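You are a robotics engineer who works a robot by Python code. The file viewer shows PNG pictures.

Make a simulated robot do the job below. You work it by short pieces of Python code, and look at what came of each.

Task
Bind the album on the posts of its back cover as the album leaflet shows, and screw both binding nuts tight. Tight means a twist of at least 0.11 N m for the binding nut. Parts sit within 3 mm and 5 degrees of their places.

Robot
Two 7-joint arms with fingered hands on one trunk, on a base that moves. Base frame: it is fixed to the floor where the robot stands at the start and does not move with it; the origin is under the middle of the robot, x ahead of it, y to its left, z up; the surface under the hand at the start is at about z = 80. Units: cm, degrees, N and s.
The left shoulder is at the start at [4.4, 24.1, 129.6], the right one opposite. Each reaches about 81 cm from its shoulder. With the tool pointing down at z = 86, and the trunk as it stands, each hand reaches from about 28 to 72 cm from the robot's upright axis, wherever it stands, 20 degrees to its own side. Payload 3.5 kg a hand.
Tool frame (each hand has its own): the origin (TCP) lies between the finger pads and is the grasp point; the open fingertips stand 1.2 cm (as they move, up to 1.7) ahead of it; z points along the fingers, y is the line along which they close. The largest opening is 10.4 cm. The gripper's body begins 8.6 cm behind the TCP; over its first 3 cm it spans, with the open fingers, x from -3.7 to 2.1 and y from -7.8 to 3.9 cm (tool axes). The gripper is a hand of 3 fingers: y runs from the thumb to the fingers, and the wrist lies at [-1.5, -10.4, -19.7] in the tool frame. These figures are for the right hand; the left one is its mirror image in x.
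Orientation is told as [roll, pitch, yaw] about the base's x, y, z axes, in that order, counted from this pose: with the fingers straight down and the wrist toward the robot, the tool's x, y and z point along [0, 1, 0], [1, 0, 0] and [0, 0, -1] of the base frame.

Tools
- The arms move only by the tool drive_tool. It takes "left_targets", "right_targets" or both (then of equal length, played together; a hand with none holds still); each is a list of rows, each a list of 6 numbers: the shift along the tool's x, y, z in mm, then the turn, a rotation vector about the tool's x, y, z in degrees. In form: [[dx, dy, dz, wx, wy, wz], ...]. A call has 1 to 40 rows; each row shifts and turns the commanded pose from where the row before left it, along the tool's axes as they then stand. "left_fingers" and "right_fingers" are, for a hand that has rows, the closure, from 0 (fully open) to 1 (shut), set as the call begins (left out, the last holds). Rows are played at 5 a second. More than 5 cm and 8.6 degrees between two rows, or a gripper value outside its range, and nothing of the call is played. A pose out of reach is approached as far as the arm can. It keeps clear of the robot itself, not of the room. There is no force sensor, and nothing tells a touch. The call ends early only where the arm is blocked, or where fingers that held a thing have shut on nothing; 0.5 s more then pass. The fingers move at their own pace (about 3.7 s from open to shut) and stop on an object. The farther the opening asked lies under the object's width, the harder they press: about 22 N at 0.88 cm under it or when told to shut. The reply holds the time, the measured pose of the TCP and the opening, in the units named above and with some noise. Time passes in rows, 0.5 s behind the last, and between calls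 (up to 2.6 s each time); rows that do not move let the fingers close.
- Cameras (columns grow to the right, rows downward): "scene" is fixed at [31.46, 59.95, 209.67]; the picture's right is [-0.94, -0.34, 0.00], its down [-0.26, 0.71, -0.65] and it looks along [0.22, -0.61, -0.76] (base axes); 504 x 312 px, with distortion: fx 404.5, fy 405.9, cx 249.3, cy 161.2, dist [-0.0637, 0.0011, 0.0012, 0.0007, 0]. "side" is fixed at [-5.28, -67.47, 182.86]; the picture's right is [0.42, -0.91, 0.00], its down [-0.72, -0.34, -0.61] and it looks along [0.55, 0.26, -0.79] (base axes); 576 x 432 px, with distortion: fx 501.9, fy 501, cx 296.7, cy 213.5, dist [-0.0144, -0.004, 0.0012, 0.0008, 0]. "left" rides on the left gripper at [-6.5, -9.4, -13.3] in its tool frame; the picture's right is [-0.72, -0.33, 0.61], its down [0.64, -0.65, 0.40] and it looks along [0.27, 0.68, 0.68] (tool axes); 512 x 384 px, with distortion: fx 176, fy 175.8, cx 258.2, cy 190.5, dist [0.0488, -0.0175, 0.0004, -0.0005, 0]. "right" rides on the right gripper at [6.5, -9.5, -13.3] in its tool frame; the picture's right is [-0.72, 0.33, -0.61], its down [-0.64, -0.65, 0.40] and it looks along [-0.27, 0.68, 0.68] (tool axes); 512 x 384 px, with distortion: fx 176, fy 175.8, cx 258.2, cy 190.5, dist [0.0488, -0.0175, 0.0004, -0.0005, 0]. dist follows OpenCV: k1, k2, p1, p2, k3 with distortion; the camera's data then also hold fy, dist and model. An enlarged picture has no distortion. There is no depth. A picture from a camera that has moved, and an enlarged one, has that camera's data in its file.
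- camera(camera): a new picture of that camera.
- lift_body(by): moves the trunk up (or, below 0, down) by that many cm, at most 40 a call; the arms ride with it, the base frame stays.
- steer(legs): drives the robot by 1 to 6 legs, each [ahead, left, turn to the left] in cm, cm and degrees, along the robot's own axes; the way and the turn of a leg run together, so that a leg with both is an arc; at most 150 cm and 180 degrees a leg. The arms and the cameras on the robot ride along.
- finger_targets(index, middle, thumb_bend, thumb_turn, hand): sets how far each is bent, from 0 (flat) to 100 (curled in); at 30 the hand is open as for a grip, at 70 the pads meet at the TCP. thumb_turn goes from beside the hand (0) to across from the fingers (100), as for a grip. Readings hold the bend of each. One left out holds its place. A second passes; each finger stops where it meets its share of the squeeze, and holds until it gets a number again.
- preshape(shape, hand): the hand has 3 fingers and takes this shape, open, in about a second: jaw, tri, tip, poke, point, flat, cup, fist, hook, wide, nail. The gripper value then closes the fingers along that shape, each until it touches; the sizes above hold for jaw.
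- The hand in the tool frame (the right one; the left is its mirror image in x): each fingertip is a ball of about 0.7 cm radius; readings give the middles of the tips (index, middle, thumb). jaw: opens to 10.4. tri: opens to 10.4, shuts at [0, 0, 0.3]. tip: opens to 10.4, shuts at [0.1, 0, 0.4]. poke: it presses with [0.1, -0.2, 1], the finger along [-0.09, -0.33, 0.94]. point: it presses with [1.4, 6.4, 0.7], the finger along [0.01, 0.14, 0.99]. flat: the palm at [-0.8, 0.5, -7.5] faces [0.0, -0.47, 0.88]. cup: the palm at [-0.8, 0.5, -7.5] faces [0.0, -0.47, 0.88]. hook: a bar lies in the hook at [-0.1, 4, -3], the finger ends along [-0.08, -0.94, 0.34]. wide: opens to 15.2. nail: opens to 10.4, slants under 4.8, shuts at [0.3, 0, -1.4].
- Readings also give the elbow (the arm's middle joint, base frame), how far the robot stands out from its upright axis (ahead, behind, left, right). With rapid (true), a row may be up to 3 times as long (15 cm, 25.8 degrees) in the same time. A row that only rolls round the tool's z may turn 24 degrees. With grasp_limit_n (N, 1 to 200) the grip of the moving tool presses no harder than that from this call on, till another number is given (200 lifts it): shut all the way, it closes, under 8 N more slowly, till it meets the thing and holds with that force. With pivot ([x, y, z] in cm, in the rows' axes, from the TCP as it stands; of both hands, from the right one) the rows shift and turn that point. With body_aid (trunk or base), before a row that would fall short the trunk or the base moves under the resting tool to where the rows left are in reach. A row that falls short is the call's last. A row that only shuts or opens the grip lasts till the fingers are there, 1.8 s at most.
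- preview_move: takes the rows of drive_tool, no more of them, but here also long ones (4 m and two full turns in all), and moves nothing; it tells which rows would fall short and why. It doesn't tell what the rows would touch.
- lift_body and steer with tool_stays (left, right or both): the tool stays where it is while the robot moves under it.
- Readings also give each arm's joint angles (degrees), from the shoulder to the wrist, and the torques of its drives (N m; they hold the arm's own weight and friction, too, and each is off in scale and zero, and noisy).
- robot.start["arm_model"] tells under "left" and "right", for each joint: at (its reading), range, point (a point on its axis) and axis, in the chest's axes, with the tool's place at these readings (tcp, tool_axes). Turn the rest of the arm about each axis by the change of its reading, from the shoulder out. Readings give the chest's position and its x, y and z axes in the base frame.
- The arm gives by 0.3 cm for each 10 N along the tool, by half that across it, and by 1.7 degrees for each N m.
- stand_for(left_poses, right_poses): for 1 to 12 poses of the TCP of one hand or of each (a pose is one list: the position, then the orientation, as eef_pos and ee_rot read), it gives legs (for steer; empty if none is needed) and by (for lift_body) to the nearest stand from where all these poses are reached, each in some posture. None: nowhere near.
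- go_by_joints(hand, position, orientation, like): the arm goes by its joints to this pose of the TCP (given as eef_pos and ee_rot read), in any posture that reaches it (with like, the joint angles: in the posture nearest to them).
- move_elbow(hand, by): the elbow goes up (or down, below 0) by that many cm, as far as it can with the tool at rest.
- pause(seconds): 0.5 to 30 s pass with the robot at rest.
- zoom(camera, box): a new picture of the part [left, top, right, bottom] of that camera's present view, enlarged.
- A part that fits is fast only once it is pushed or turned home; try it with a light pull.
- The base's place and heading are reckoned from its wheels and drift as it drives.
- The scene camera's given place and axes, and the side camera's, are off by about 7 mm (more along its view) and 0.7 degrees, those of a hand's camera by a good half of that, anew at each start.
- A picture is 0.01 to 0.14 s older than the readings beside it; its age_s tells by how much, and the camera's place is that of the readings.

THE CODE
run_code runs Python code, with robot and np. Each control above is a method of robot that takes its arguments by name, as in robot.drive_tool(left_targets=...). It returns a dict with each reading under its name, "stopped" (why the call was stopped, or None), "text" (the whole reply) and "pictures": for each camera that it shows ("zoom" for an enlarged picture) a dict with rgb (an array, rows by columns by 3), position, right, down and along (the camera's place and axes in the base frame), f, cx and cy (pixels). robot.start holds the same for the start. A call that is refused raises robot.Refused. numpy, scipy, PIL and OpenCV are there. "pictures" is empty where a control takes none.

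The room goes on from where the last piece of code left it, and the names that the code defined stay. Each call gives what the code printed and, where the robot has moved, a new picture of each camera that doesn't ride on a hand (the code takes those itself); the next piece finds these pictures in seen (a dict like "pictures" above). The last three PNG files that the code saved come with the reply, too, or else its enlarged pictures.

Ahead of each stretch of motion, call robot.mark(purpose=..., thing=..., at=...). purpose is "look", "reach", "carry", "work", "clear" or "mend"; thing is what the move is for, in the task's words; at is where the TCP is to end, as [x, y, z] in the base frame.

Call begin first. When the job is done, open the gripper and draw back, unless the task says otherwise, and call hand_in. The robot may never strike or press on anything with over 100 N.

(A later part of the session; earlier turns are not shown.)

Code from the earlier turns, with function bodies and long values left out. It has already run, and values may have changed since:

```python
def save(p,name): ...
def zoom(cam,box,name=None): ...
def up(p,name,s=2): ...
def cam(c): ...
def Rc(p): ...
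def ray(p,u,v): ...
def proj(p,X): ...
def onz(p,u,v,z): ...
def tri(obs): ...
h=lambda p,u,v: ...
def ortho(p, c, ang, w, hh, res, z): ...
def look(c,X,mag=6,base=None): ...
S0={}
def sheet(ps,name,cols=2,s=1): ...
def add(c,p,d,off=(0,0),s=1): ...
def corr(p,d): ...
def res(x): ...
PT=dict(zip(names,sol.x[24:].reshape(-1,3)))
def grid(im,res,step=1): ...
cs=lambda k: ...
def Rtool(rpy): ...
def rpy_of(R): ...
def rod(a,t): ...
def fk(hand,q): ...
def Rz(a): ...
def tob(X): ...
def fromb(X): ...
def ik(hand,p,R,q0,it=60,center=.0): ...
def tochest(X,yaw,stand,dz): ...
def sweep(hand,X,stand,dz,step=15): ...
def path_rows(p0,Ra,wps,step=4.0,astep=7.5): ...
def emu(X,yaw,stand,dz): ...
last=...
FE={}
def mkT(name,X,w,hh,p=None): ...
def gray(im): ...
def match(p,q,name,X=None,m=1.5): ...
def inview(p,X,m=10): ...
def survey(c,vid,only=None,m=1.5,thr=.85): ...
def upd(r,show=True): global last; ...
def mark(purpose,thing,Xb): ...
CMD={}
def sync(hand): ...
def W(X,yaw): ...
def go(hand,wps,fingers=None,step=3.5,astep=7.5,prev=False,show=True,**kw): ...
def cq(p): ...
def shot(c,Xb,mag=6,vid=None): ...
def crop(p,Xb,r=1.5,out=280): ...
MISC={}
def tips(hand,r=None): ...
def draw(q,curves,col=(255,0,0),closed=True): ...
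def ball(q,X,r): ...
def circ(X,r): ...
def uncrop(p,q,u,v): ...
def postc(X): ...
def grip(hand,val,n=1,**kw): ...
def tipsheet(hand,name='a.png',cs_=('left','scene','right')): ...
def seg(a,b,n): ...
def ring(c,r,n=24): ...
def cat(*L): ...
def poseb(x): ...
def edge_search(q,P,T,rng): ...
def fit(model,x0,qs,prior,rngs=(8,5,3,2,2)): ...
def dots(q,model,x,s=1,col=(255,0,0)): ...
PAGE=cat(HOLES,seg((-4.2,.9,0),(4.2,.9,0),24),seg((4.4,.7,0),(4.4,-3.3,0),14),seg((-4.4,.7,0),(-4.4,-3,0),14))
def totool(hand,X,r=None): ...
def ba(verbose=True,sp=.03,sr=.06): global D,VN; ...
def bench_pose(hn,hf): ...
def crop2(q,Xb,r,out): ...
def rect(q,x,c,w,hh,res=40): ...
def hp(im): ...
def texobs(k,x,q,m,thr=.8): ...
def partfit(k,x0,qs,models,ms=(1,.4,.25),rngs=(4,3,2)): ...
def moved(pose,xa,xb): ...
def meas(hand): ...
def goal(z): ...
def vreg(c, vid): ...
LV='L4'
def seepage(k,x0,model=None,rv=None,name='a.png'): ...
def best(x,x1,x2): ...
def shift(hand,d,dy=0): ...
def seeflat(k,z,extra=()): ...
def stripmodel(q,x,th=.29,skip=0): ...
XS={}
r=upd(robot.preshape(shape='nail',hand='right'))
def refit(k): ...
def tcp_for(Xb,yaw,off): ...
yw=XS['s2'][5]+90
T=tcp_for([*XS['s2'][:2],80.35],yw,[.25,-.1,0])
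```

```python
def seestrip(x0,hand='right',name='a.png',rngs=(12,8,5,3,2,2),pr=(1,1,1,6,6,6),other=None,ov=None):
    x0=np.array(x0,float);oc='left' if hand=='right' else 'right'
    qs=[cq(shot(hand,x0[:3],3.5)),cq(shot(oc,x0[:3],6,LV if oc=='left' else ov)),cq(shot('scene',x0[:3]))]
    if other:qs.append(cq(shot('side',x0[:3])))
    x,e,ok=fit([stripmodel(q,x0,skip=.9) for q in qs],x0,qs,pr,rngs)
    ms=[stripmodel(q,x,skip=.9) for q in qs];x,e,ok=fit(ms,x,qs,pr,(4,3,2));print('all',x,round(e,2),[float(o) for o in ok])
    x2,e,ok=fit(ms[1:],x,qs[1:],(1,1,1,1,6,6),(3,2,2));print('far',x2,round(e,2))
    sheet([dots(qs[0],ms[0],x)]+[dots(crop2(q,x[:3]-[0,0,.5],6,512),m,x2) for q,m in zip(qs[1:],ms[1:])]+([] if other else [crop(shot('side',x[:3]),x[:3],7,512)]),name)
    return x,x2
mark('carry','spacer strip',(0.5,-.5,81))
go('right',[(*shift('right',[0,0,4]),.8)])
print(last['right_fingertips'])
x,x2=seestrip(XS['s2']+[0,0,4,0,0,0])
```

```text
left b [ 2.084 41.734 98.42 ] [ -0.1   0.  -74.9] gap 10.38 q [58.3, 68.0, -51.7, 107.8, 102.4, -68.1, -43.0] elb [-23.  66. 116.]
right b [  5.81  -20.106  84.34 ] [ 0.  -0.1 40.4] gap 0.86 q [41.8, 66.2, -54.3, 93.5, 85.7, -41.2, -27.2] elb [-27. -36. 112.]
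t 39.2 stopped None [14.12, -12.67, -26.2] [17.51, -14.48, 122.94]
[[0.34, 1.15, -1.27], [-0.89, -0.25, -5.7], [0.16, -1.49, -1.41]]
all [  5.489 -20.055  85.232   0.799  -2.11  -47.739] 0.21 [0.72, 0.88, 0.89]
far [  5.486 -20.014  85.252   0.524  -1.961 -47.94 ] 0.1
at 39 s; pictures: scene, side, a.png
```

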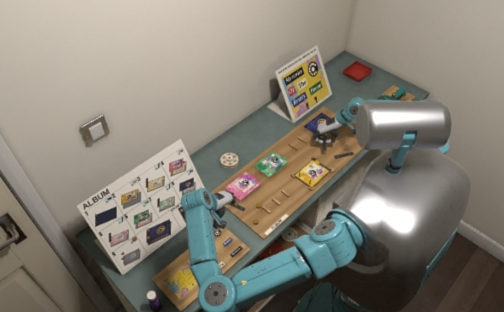

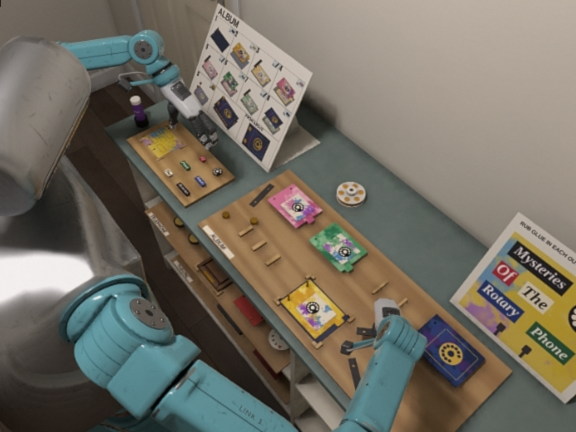

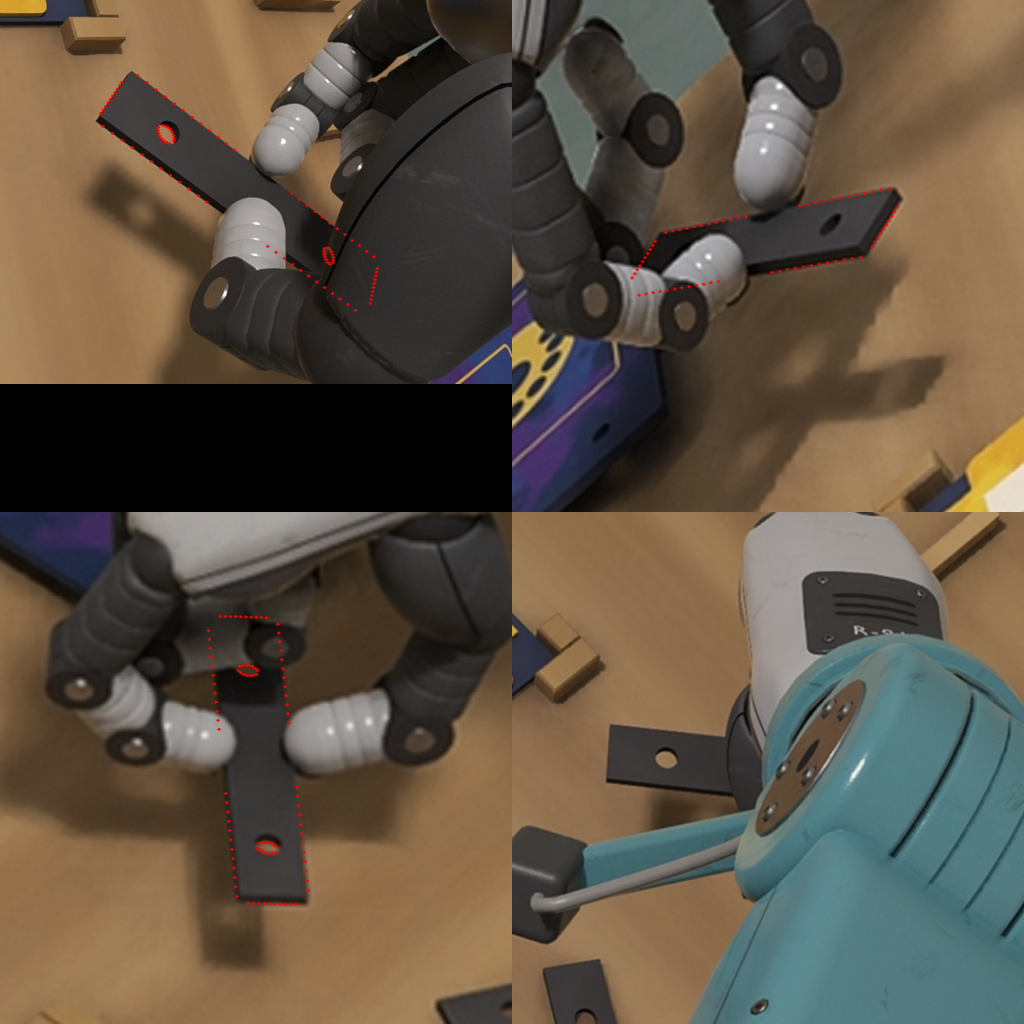

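```python
def postmodel(q,x,z0,which=(-2.8,2.8),top=True):
    t,R=poseb(x);c=(q['position']-t)@R;L=[]
    for s in which:
        d=c[:2]-[s,0];d/=np.linalg.norm(d);n=np.array([-d[1],d[0]])
        for sg in(1,-1):
            p=np.array([s,0])+sg*n*.25;L.append(seg((*p,-.25),(*p,z0),14))
        if top:L.append(ring((s,0,0),.15,12))
    return cat(*L)
def postfit(z0,cs_,name='b.png'):
    g=bench_pose(PT['post_n'],PT['post_f']);qs=[cq(shot(c,g[:3],6 if c!='right' else 4,v)) for c,v in cs_]
    ms=[postmodel(q,g,z0,top=c in('side','right')) for q,(c,v) in zip(qs,cs_)]
    x,e,ok=fit(ms,g,qs,[.3,.3,.003,.01,.01,2],(4,3,2,2));print('posts',x,'was',g,round(e,2),[float(o) for o in ok])
    t,R=poseb(x)
    sheet([dots(crop2(q,tob(t+R@[s,0,-.8]),1.5,300),m,x) for s in(-2.8,2.8) for q,m in zip(qs,ms)],name,len(qs));return x
GP=postfit(-2.1,[('left',LV),('scene',None),('side',None)])
def goal(z): return np.r_[GP[:2],z,0,0,GP[5]]
xb=np.r_[x2[:3],0,x[4:]];c=CMD['right'];g=goal(84.9);g1=goal(85.4)+[.4,-1.5,0,0,0,-3]
go('right',[(*moved(c,xb,g1),2.5),(*moved(c,xb,g),.9)],astep=6)
x,x2=seestrip(g);print(g)
```

```text
posts [ 0.276 -0.643 83.854 -0.     0.    -0.281] was [ 0.307 -0.655 83.854  0.     0.    -0.519] 0.29 [1.0, 1.0, 1.0]
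left b [ 2.084 41.734 98.41 ] [ -0.1   0.  -74.9] gap 10.38 q [58.3, 68.0, -51.7, 107.9, 102.4, -68.1, -42.9] elb [-23.  66. 116.]
right b [ 0.67  -0.306 83.94 ] [ 2.   0.1 88.1] gap 0.86 q [51.3, 44.3, -63.1, 96.4, 88.0, -62.1, -50.9] elb [-19. -28. 107.]
t 41.6 stopped None [14.12, -12.67, -26.2] [17.54, -14.41, 122.72]
all [ 0.331 -0.454 84.865 -0.366 -0.212 -0.333] 0.44 [0.71, 1.0, 0.81]
far [ 0.388 -0.526 84.813  0.133 -0.19  -0.482] 0.2
[ 0.276 -0.643 84.9    0.     0.    -0.281]
at 42 s; pictures: scene, side, b.png, a.png
```

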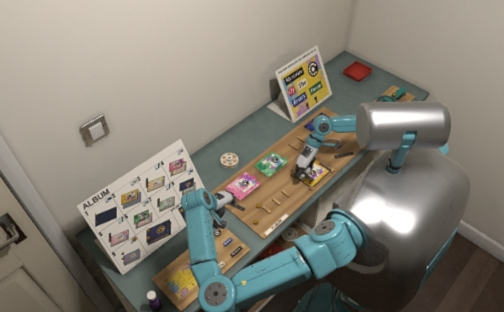

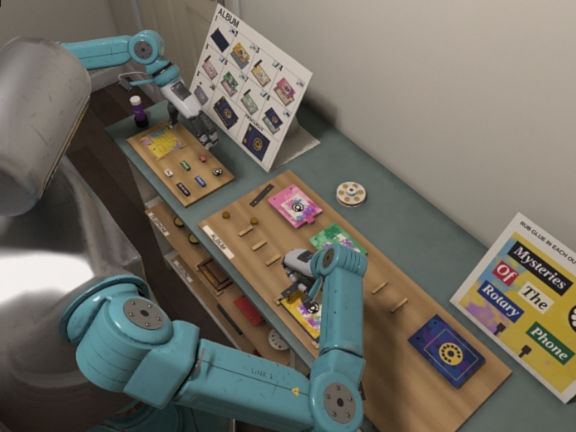

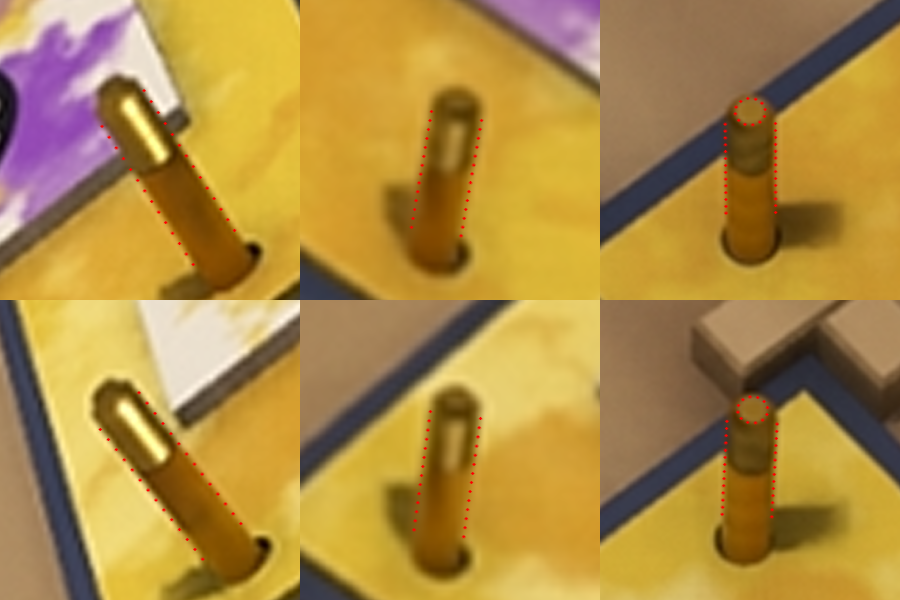

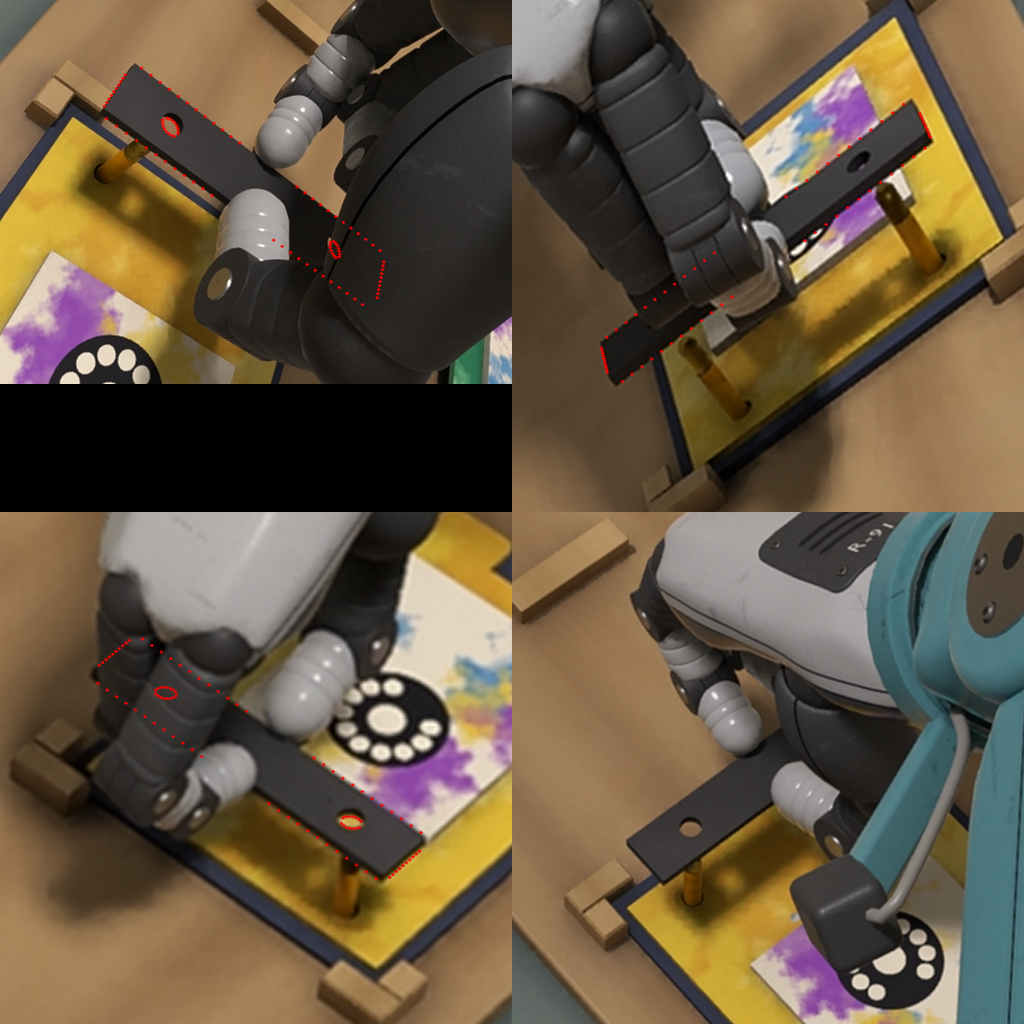

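```python
vreg('left','L5');LV='L5'
x,x2=seestrip(x2,other=True,rngs=(6,4,3,2));print(g)
xb=np.r_[x2[:3],0,x2[4:]];c=CMD['right'];g=goal(84.25)
go('right',[(*moved(c,xb,g),.3)])
x,x2=seestrip(g,other=True,rngs=(8,5,3,2));print(g)
def holesheet(x,hand='right',name='b.png'):
    t,R=poseb(x);X=tob(R@[-2.8,0,0]+t);tp,Rp=poseb(GP);pc=postc(tp+Rp@[-2.8,0,0])[:1]
    sheet([draw(crop(shot(c,X,6),X,1.2,384),pc,(0,255,0)) for c in(hand,'side','scene')],name,3)
holesheet(x2)
```

```text
left L5 [('green_D', 0.98), ('cover_D', 0.95), ('cover_a', 0.86), ('cover_c', 0.87), ('lab_m', 0.97), ('lab_l', 1.0), ('lab_r', 1.0), ('pink_hn', 0.98), ('pink_hf', 0.98), ('green_hn', 0.99), ('green_hf', 0.98)]
  view [-0.029 -0.046  0.021  0.029 -0.011  0.051]
all [ 0.355 -0.452 84.87  -1.057 -0.137 -0.093] 0.49 [0.74, 0.96, 0.77, 0.74]
far [ 0.371 -0.474 84.844 -0.922 -0.244 -0.336] 0.33
[ 0.276 -0.643 84.9    0.     0.    -0.281]
left b [ 2.075 41.73  98.42 ] [ -0.1   0.1 -74.9] gap 10.38 q [58.3, 68.0, -51.7, 107.9, 102.4, -68.1, -42.9] elb [-23.  66. 116.]
right b [ 0.707 -0.455 83.38 ] [ 2.2 -0.2 88.1] gap 0.86 q [50.8, 44.3, -63.0, 95.4, 88.7, -62.0, -52.4] elb [-19. -29. 107.]
t 42.6 stopped None [14.12, -12.67, -26.2] [17.52, -14.42, 122.72]
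all [ 0.31  -0.689 84.347  0.369 -0.03  -0.128] 0.39 [0.7, 0.99, 0.8, 0.64]
far [ 0.339 -0.758 84.297  0.383 -0.079 -0.231] 0.18
[ 0.276 -0.643 84.25   0.     0.    -0.281]
at 43 s; pictures: scene, side, a.png, b.png
```

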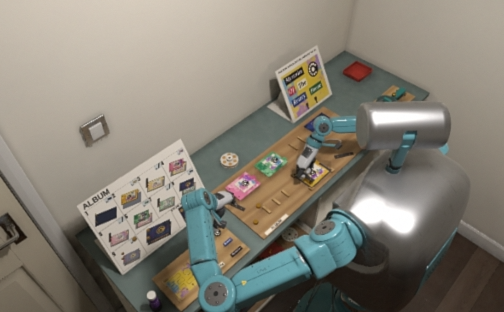

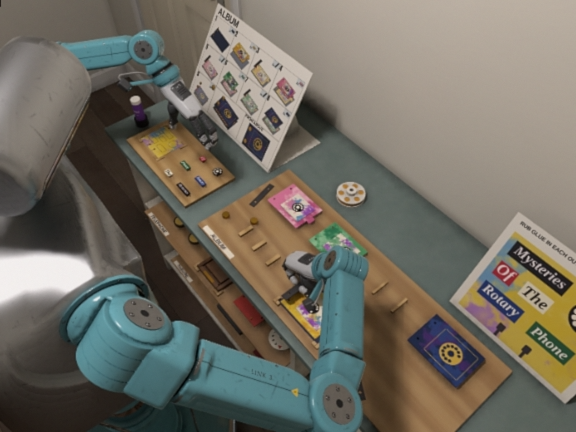

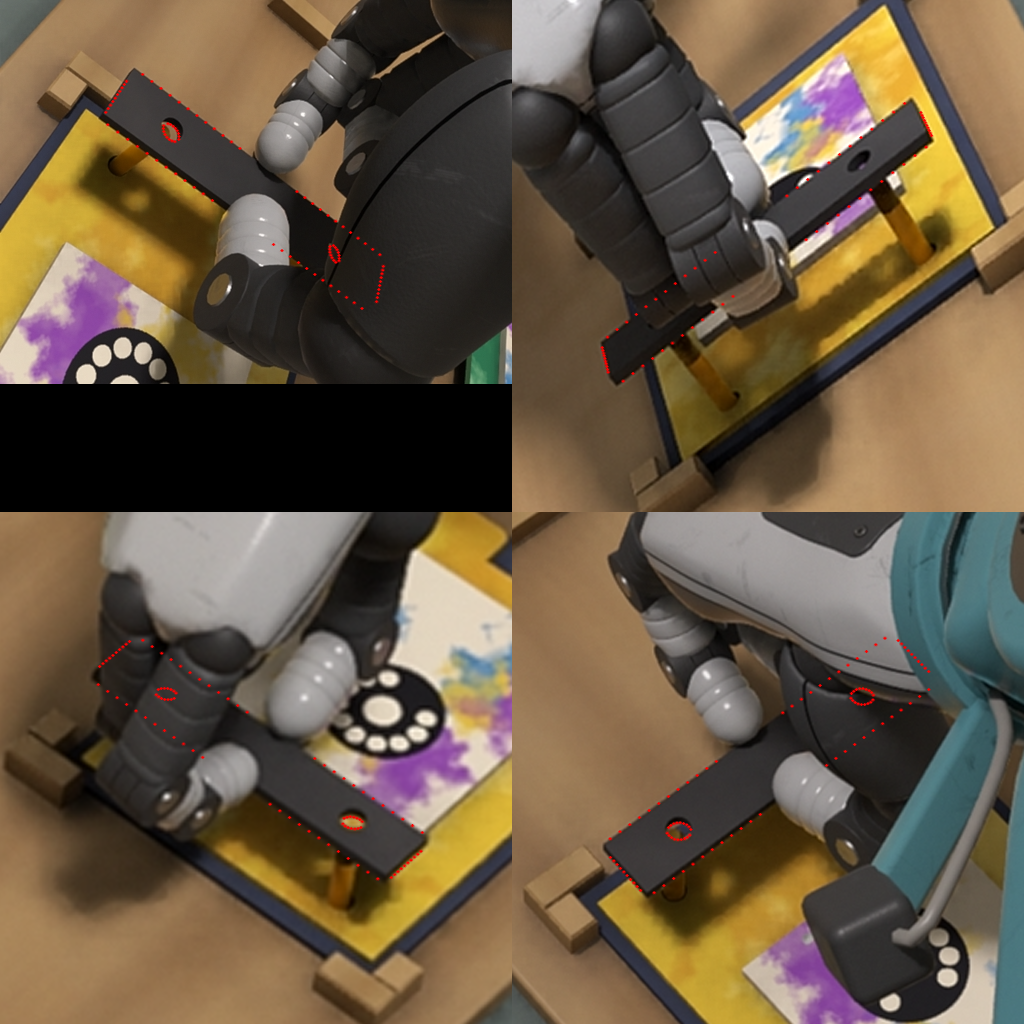

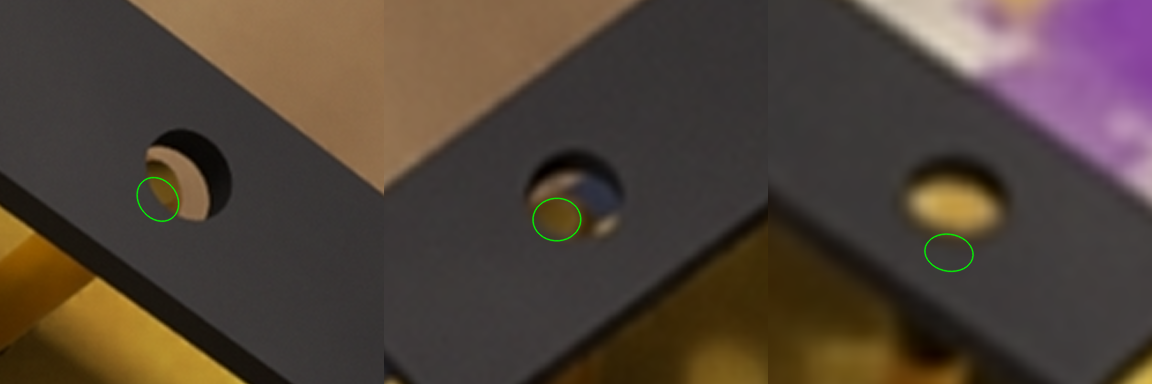

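```python
go('right',[(*shift('right',[-.055,.10,-.08]),.5),(*shift('right',[-.055,.10,-.62]),.18)])
g=goal(83.7)
x,x2=seestrip(g,other=True,rngs=(8,5,3,2));print(g);holesheet(x2)
```

```text
left b [ 2.075 41.73  98.42 ] [ -0.1   0.1 -74.9] gap 10.38 q [58.3, 68.0, -51.7, 107.9, 102.4, -68.1, -42.9] elb [-23.  66. 116.]
right b [ 0.591 -0.466 82.87 ] [ 2.2 -0.2 88.1] gap 0.86 q [50.3, 43.7, -63.2, 94.5, 88.4, -61.5, -53.0] elb [-19. -28. 107.]
t 43.8 stopped None [14.12, -12.67, -26.2] [17.52, -14.43, 122.72]
all [ 0.346 -0.635 83.688 -2.59   0.393 -0.958] 0.52 [0.51, 0.99, 0.78, 0.7]
far [ 0.359 -0.655 83.664 -1.518 -0.002 -0.419] 0.3
[ 0.276 -0.643 83.7    0.     0.    -0.281]
at 44 s; pictures: scene, side, a.png, b.png
```

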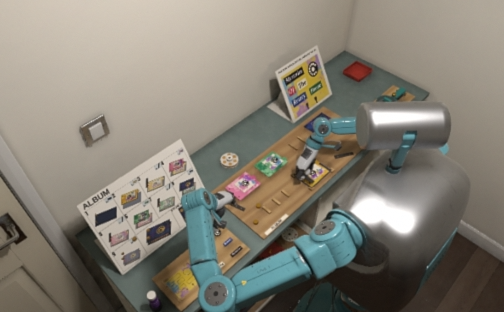

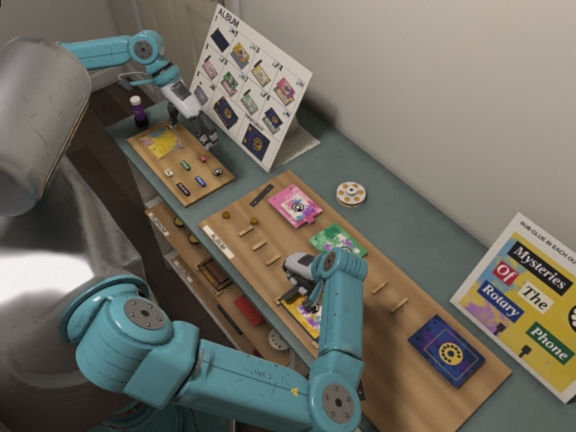

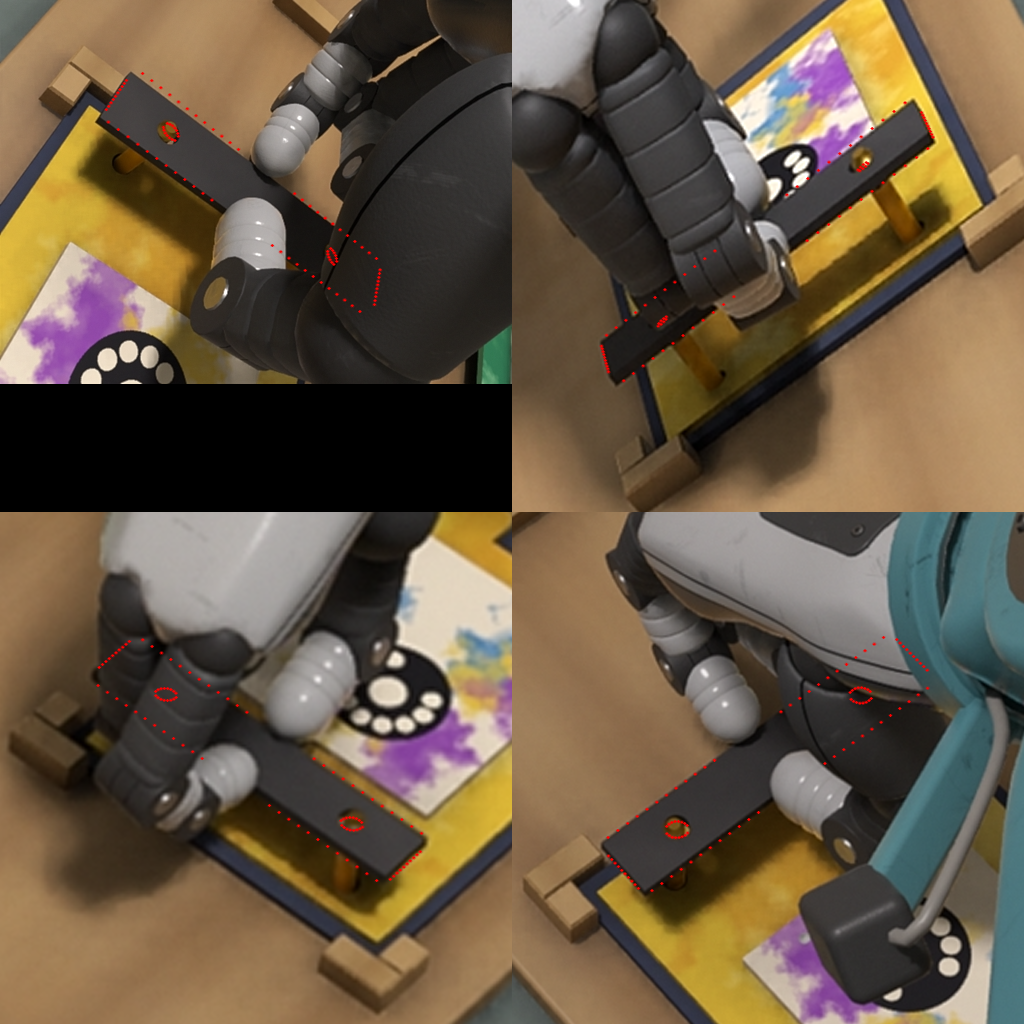

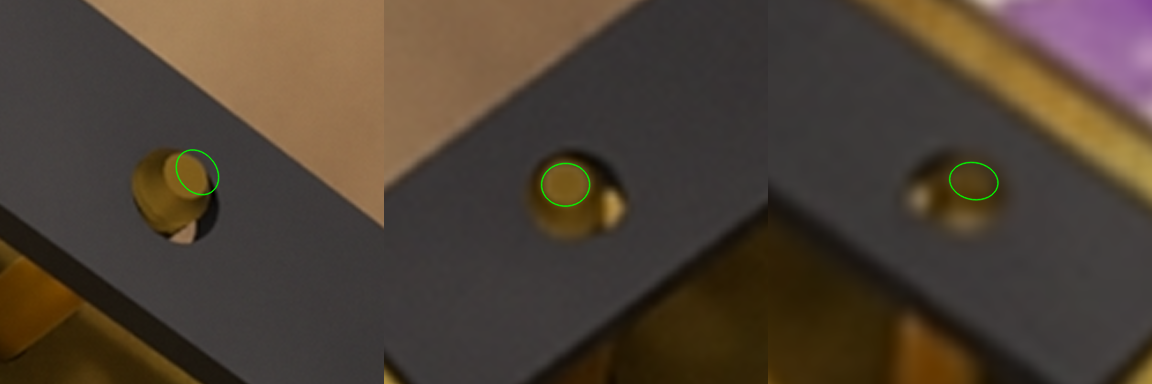

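```python
go('right',[(*shift('right',[-.06,.02,-.1]),.5),(*shift('right',[-.07,.02,-1.75]),.28)])
g=goal(81.92)
x,x2=seestrip(g,other=True,rngs=(8,5,3,2));print(g,last['right_joint torques'])
```

```text
left b [ 2.084 41.734 98.42 ] [ -0.1   0.  -74.9] gap 10.38 q [58.3, 68.0, -51.7, 107.9, 102.4, -68.1, -42.9] elb [-23.  66. 116.]
right b [ 0.518 -0.523 81.05 ] [ 2.2 -0.2 88.1] gap 0.86 q [48.9, 42.7, -63.6, 92.2, 87.9, -60.2, -55.0] elb [-19. -28. 106.]
t 45.5 stopped None [14.12, -12.67, -26.2] [17.53, -14.42, 122.72]
all [ 0.273 -0.7   82.04   0.625 -2.004 -1.02 ] 0.46 [0.66, 0.84, 0.76, 0.67]
far [ 0.284 -0.688 82.033  0.68  -2.187 -0.63 ] 0.48
[ 0.276 -0.643 81.92   0.     0.    -0.281] [11.01, 2.25, 4.85, 2.89, 0.44, 0.37, 0.07]
at 46 s; pictures: scene, side, a.png
```

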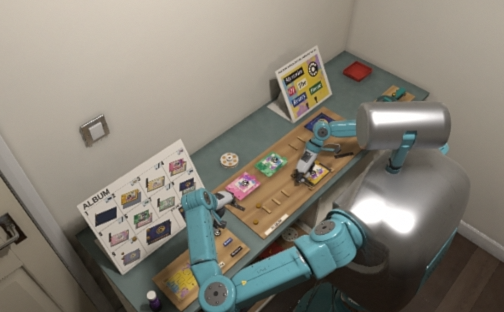

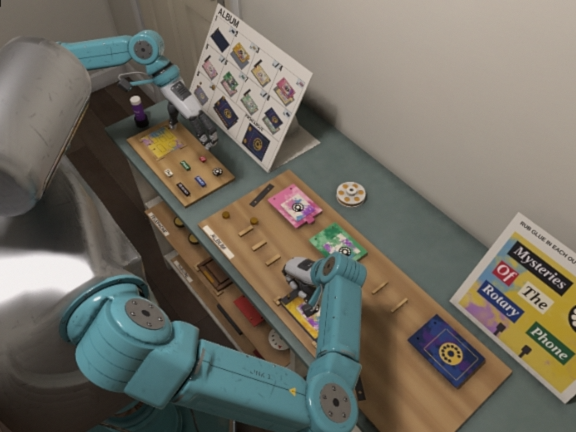

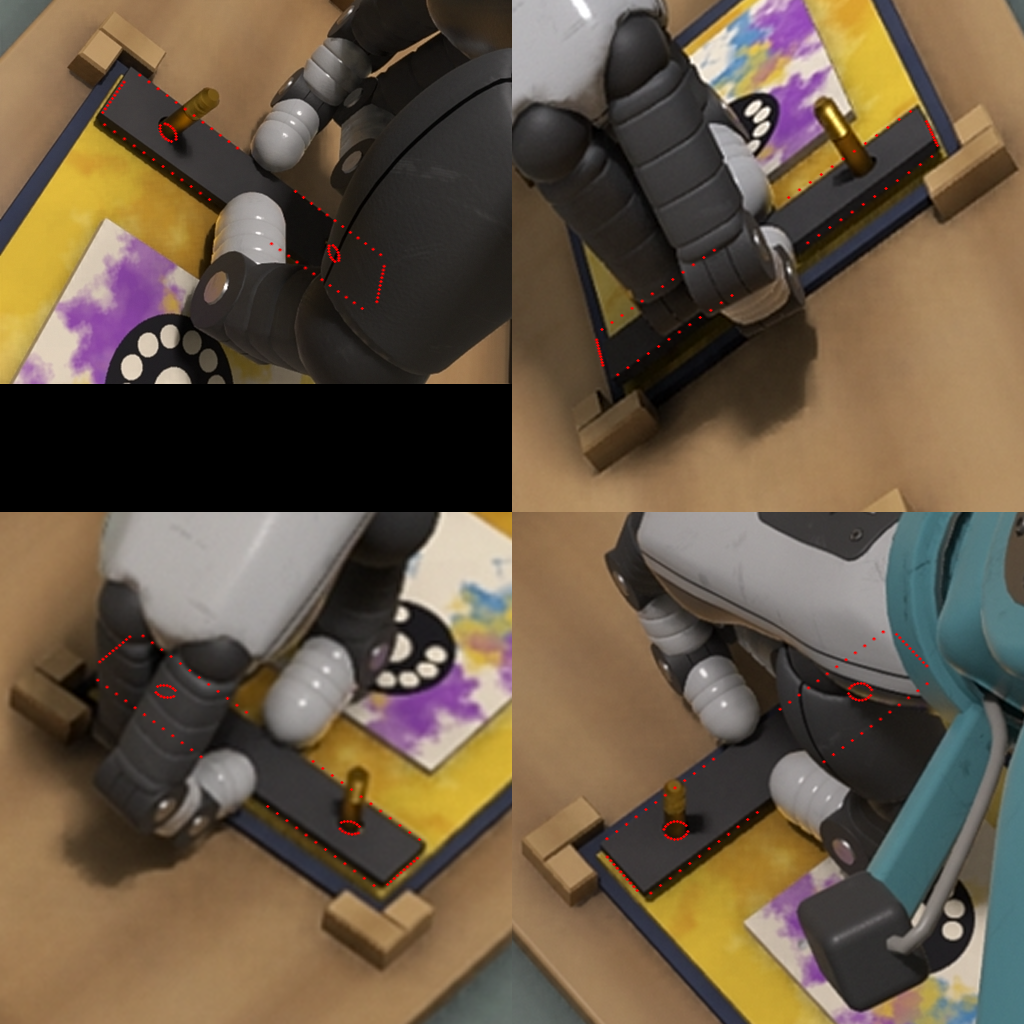

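```python
mark('clear','spacer strip',(5,5,88))
upd(robot.drive_tool(right_targets=[[0]*6],right_fingers=.77),False);print(last['right_finger_gap'],last['right_fingertips'])
go('right',[(*shift('right',[0,0,1.2]),.6),(*shift('right',[0,0,4]),1.5),((5,5,88),60,2.5)])
def stripflat(z,name='a.png'):
    g=goal(z);qs=[cq(shot('left',g[:3],6,LV)),cq(shot('scene',g[:3])),cq(shot('side',g[:3])),cq(shot('right',g[:3],3))]
    sheet([dots(crop2(q,g[:3],6,500),stripmodel(q,g),g) for q in qs],name);return qs
qs=stripflat(81.69)
xp=bench_pose(PT['pink_hn'],PT['pink_hf']);print(xp)
def pagegrasp(xp,dv=-5.05): return xp[:3]*[1,1,0]+Rz(xp[5])@[.12,dv,0]
Tp=pagegrasp(xp)
go('right',[(Tp+[0,0,85.5],[0,-1,xp[5]]),(Tp+[0,0,81.8],[0,-1,xp[5]])],prev=True)
```

```text
2.37 [[0.24, 1.98, -1.29], [-0.93, -0.37, -4.82], [0.18, -2.0, -1.43]]
left b [ 2.075 41.73  98.42 ] [ -0.1   0.  -74.9] gap 10.38 q [58.3, 68.0, -51.7, 107.9, 102.4, -68.1, -42.9] elb [-23.  66. 116.]
right b [ 4.964  4.987 88.13 ] [ 0.1 -0.3 59.8] gap 2.37 q [54.7, 39.2, -63.6, 104.3, 62.4, -57.8, -5.1] elb [-17. -27. 107.]
t 49.7 stopped None [14.12, -12.67, -26.2] [17.52, -14.42, 122.72]
[16.061 24.189 81.866  0.     0.    -0.446]
11 every row is in reach
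at 50 s; pictures: scene, side, a.png
```

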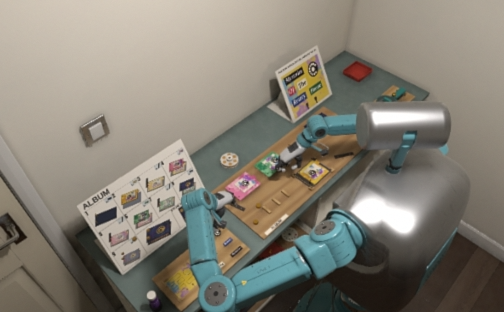

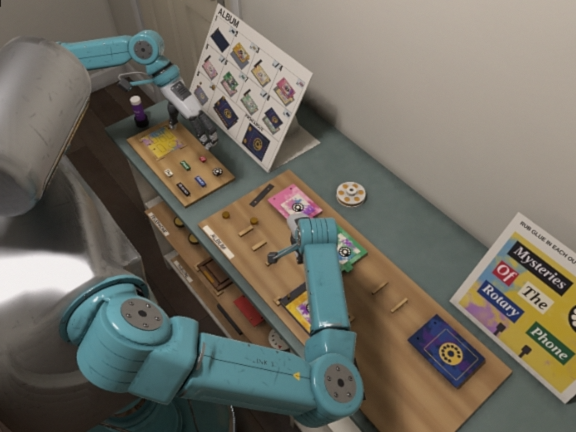

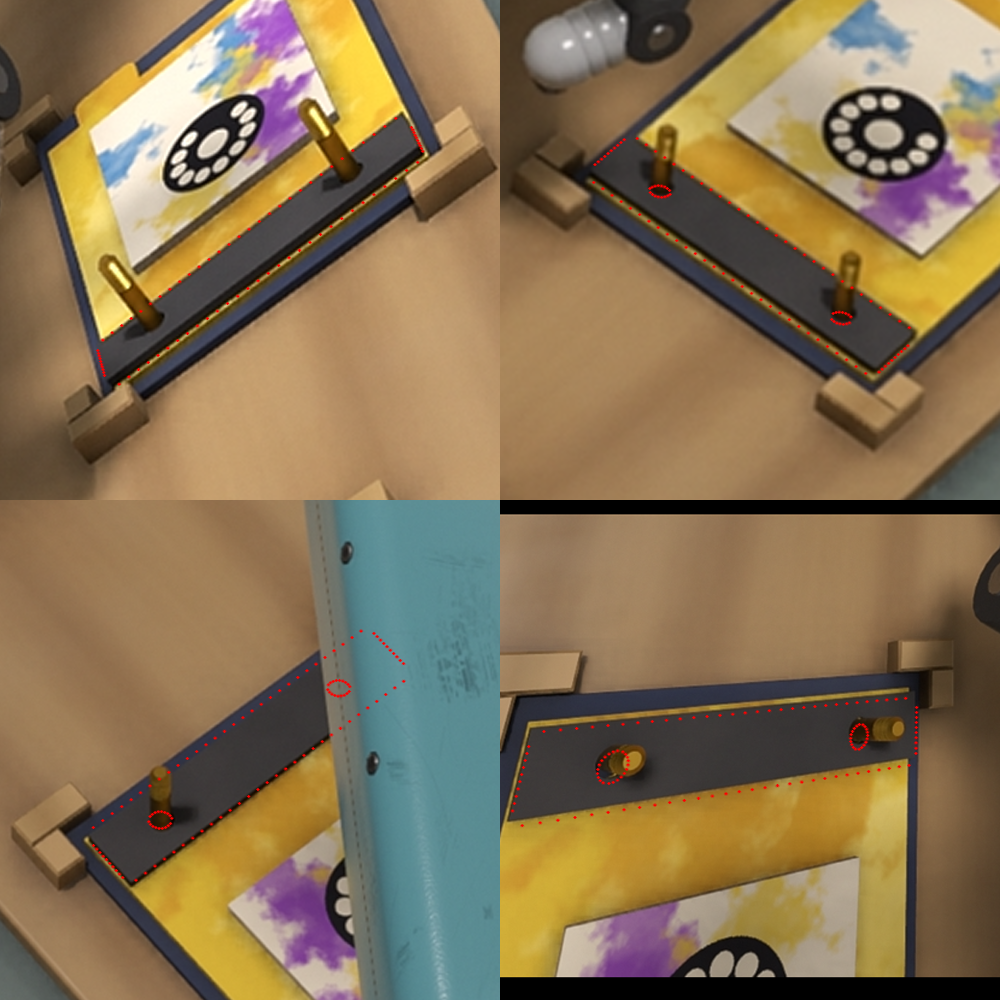

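```python
survey('right','R6',m=.7)
mark('reach','pink page',Tp+[0,0,81.8])
upd(robot.preshape(shape='jaw',hand='right'),False);print(last['right_finger_gap'],last['right_fingertips'])
go('right',[(Tp+[-.5,-.7,86.5],[0,-1,xp[5]+3],2.5),(Tp+[0,0,84.3],[0,-1,xp[5]],1.2)],fingers=0)
print(last['right_fingertips'])
q=cq(shot('right',xp[:3]+[0,-2,0],3));xr=partfit('pink',xp,[q],[PAGE]);print(xp,tob(CMD['right'][0]))
sheet([dots(q,PAGE,xr),cam('left')],'a.png')
```

```text
right R6 [('pink_D', 0.89), ('lab_m', 0.97), ('lab_l', 1.0), ('lab_r', 1.0), ('pink_hn', 0.93), ('pink_hf', 0.95), ('green_hn', 0.99)]
9.13 [[0.61, 5.67, 0.29], [-1.08, 5.24, 0.44], [0.22, -5.72, 0.29]]
left b [ 2.084 41.734 98.42 ] [ -0.1   0.  -74.9] gap 10.38 q [60.1, 68.5, -54.0, 107.9, 103.0, -67.3, -43.1] elb [-23.  66. 116.]
right b [16.106 19.244 84.33 ] [-0.3 -0.9 -0.3] gap 9.72 q [59.2, -4.4, -67.3, 61.5, 12.8, -71.7, 62.2] elb [-12.  -5. 105.]
t 53.6 stopped None [14.12, -12.67, -26.2] [17.53, -14.42, 122.72]
[[0.53, 5.93, 0.25], [-1.08, 5.91, 0.33], [-0.08, -5.89, 0.11]]
pink tex [16.028 24.272 82.005 -0.221  0.222 -0.457] fin [16.029 24.266 82.001 -0.165  0.059 -0.419] n [9] med 0.06 [1.0]
[16.061 24.189 81.866  0.     0.    -0.446] [16.141 19.138 84.3  ]
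at 54 s; pictures: scene, side, a.png
```

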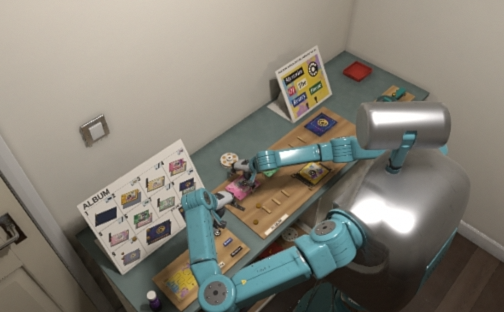

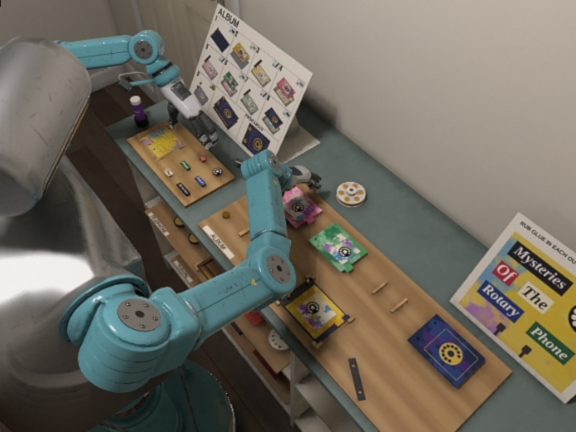

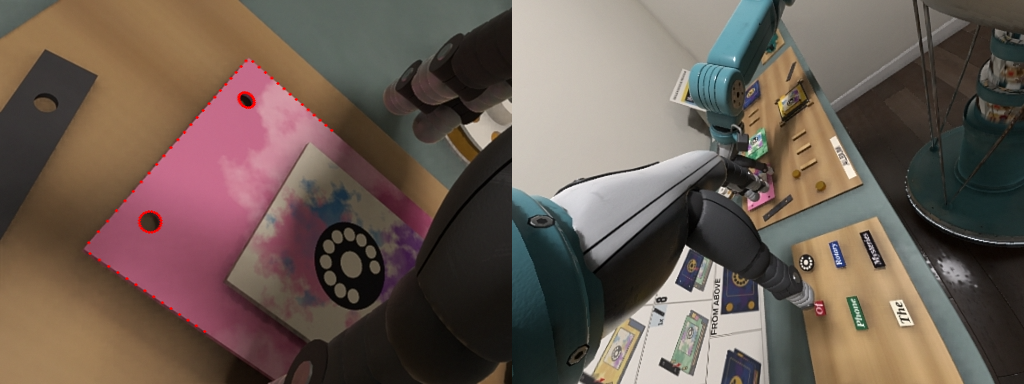

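```python
go('right',[(Tp+[0,0,82.6],[0,-1,xp[5]],1),(Tp+[0,0,81.8],[0,-1,xp[5]],.4)])
print(tob(tips('right')))
for n in FE:
    if n.startswith('pink'):FE[n]['gone']=True
grip('right',1,grasp_limit_n=7)
q=cq(shot('right',xp[:3]+[0,-2,0],3));xr=partfit('pink',xp,[q],[PAGE]);t,R=poseb(xr);print((tips('right')-t)@R)
tipsheet('right')
```

```text
left b [ 2.084 41.734 98.46 ] [ -0.1   0.  -74.9] gap 10.38 q [60.1, 68.5, -54.0, 107.9, 103.0, -67.3, -43.1] elb [-23.  66. 116.]
right b [16.181 19.203 82.04 ] [-0.3 -0.9 -0.3] gap 9.72 q [61.8, -4.3, -75.8, 57.0, 17.4, -66.4, 67.6] elb [-11.  -4. 106.]
t 57.2 stopped None [14.12, -12.67, -26.2] [17.51, -14.42, 122.75]
[[22.117 19.7   81.88 ]
 [22.09  18.09  81.809]
 [10.293 19.153 81.838]]
left b [ 2.075 41.73  98.42 ] [ -0.1   0.  -74.9] gap 10.38 q [60.1, 68.5, -54.0, 107.8, 103.0, -67.2, -43.2] elb [-24.  66. 116.]
right b [16.15  19.221 82.05 ] [-0.3 -0.8 -0.3] gap 8.41 q [61.8, -4.3, -75.7, 57.0, 17.5, -66.5, 67.5] elb [-11.  -4. 106.]
t 58.7 stopped None [14.12, -12.67, -26.2] [17.51, -14.41, 122.75]
[[0.58, 5.05, 0.46], [-1.14, 5.05, 0.44], [0.04, -4.79, 0.29]] [37.0, 36.0, 39.0, 98.0]
pink tex [16.375 24.105 81.924  0.142 -0.131 -1.054] fin [16.312 24.104 81.995  0.837 -0.262 -0.474] n [9] med 0.07 [1.0]
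[[ 4.932 -4.295 -0.297]
 [ 4.937 -6.015 -0.243]
 [-4.908 -4.863 -0.208]]
at 59 s; pictures: scene, side, a.png
```

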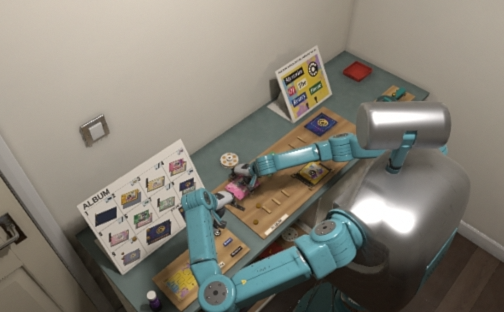

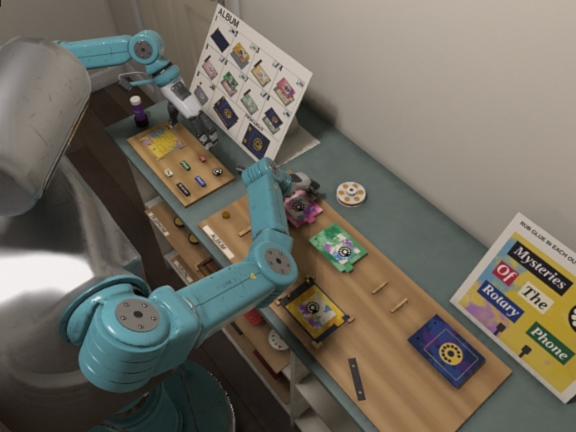

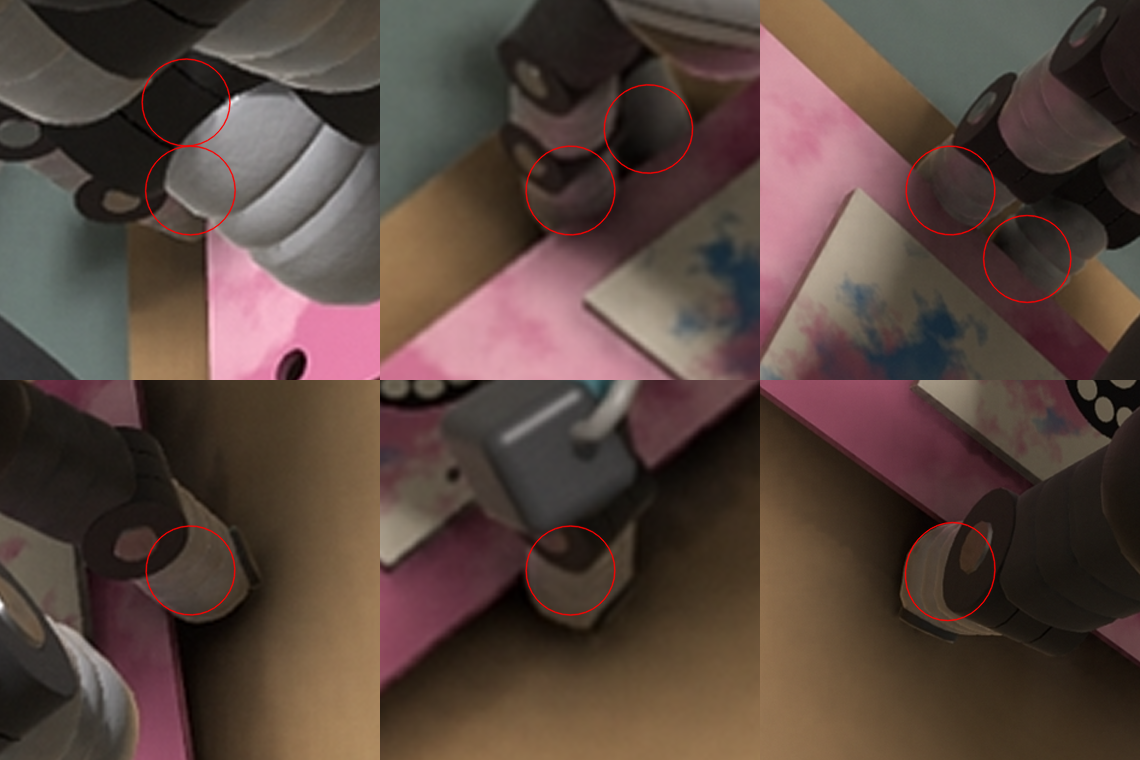

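```python
mark('carry','pink page',(0.3,-5.6,82.5))
mp=meas('right');x=xr.copy();x[3]=.3
up1=x.copy();up1[2]+=1.5;up2=x.copy();up2[2]=86;up2[0]-=1.5;up2[1]-=2.5
g=goal(84.55);g1=goal(86);g1[:2]+=[.7,1.2]
go('right',[(*moved(mp,x,up1),.8),(*moved(mp,x,up2),1.8),(*moved(mp,x,g1),3.0),(*moved(mp,x,goal(85.1)),.9),(*moved(mp,x,g),.3)])
vreg('left','L6');LV='L6'
x,x1,x2=seepage('pink',g);print(g)
```

```text
left b [ 2.079 41.721 98.42 ] [ -0.1   0.1 -74.9] gap 10.38 q [60.1, 68.5, -54.0, 107.8, 103.0, -67.2, -43.1] elb [-24.  66. 116.]
right b [ 0.224 -5.522 84.65 ] [-0.3 -0.2 -0.2] gap 8.08 q [48.4, 53.6, -75.1, 125.8, 17.4, -74.5, 75.3] elb [-22. -32. 108.]
t 62.9 stopped None [14.12, -12.67, -26.2] [17.51, -14.43, 122.74]
left L6 [('green_D', 0.98), ('cover_D', 0.95), ('cover_a', 0.87), ('cover_c', 0.87), ('cover_d', 0.88), ('lab_m', 0.97), ('lab_l', 1.0), ('lab_r', 1.0), ('green_hn', 0.98), ('green_hf', 0.98)]
  view [-0.027 -0.049  0.025  0.036 -0.003  0.045]
pink tex [ 0.309 -0.479 84.929  1.042  1.278 -0.45 ] fin [ 0.333 -0.498 84.924  1.002  1.806 -0.674] n [9, 13, 11] med 0.24 [1.0, 0.96]
pink tex [ 0.461 -0.529 84.734  0.591  1.195 -0.702] fin [ 0.42  -0.513 84.789  0.846  1.025 -0.56 ] n [9] med 0.07 [1.0]
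pink tex [ 0.332 -0.574 84.863  0.849  1.025 -0.523] fin [ 0.339 -0.575 84.873  0.949  1.115 -0.59 ] n [13, 11] med 0.37 [0.94]
[ 0.276 -0.643 84.55   0.     0.    -0.281]
at 63 s; pictures: scene, side, a.png
```

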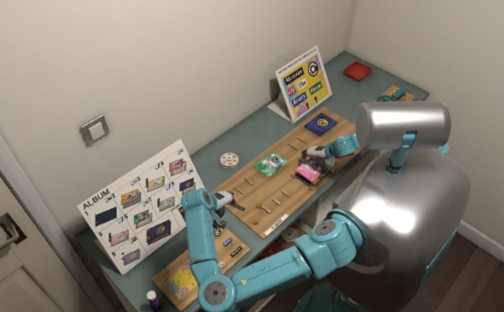

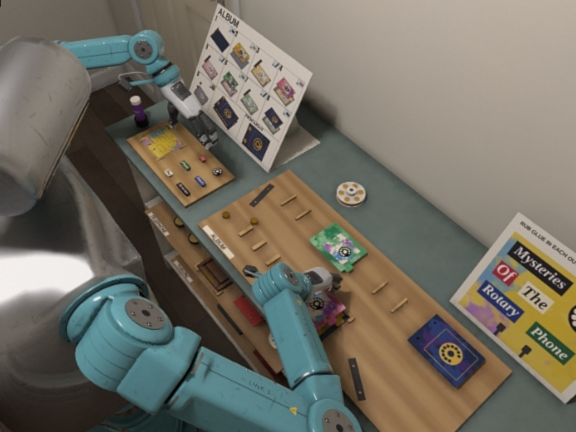

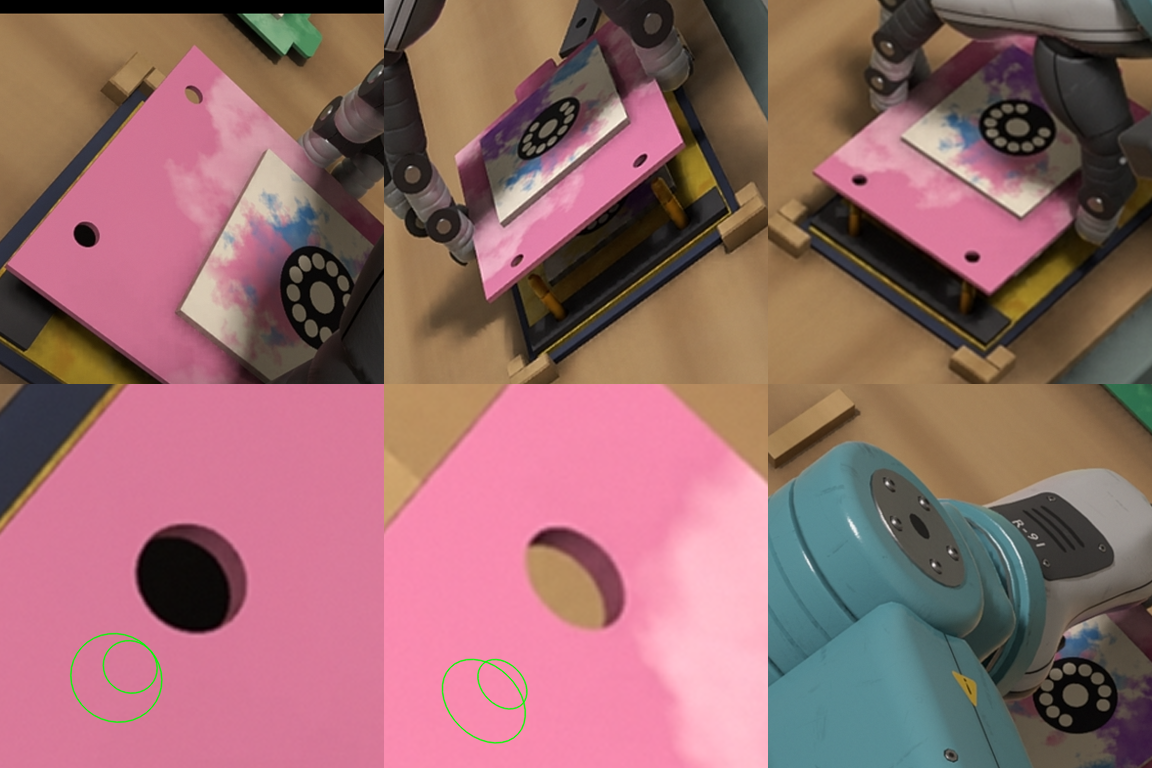

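```python
GP[5]=-.42
def best(x,x1,x2): return np.r_[x2[:3],(x1[3:]+x2[3:])/2]
xb=best(x,x1,x2);g=goal(84.15)
go('right',[(*moved(CMD['right'],xb,g),.3)])
x,x1,x2=seepage('pink',g);print(g)
```

```text
left b [ 2.084 41.734 98.42 ] [ -0.1   0.  -74.9] gap 10.38 q [60.1, 68.5, -54.0, 107.8, 103.0, -67.2, -43.1] elb [-24.  66. 116.]
right b [ 0.243 -5.446 84.05 ] [-1.6 -1.5 -0.1] gap 8.08 q [47.5, 52.7, -75.9, 125.3, 14.2, -75.1, 75.9] elb [-23. -31. 108.]
t 63.6 stopped None [14.12, -12.67, -26.2] [17.52, -14.42, 122.74]
pink tex [ 0.427 -0.499 84.251  0.234  0.007 -0.941] fin [ 0.435 -0.508 84.248 -0.066 -0.302 -0.644] n [8, 12, 10] med 0.2 [1.0, 0.88]
pink tex [ 0.453 -0.53  84.227 -0.535 -0.062 -0.695] fin [ 0.405 -0.504 84.292 -0.363 -0.028 -0.644] n [8] med 0.08 [1.0]
pink tex [ 0.343 -0.469 84.184 -0.237 -0.116 -0.495] fin [ 0.341 -0.467 84.187 -0.219 -0.068 -0.48 ] n [12, 10] med 0.23 [1.0]
[ 0.276 -0.643 84.15   0.     0.    -0.42 ]
at 64 s; pictures: scene, side, a.png
```

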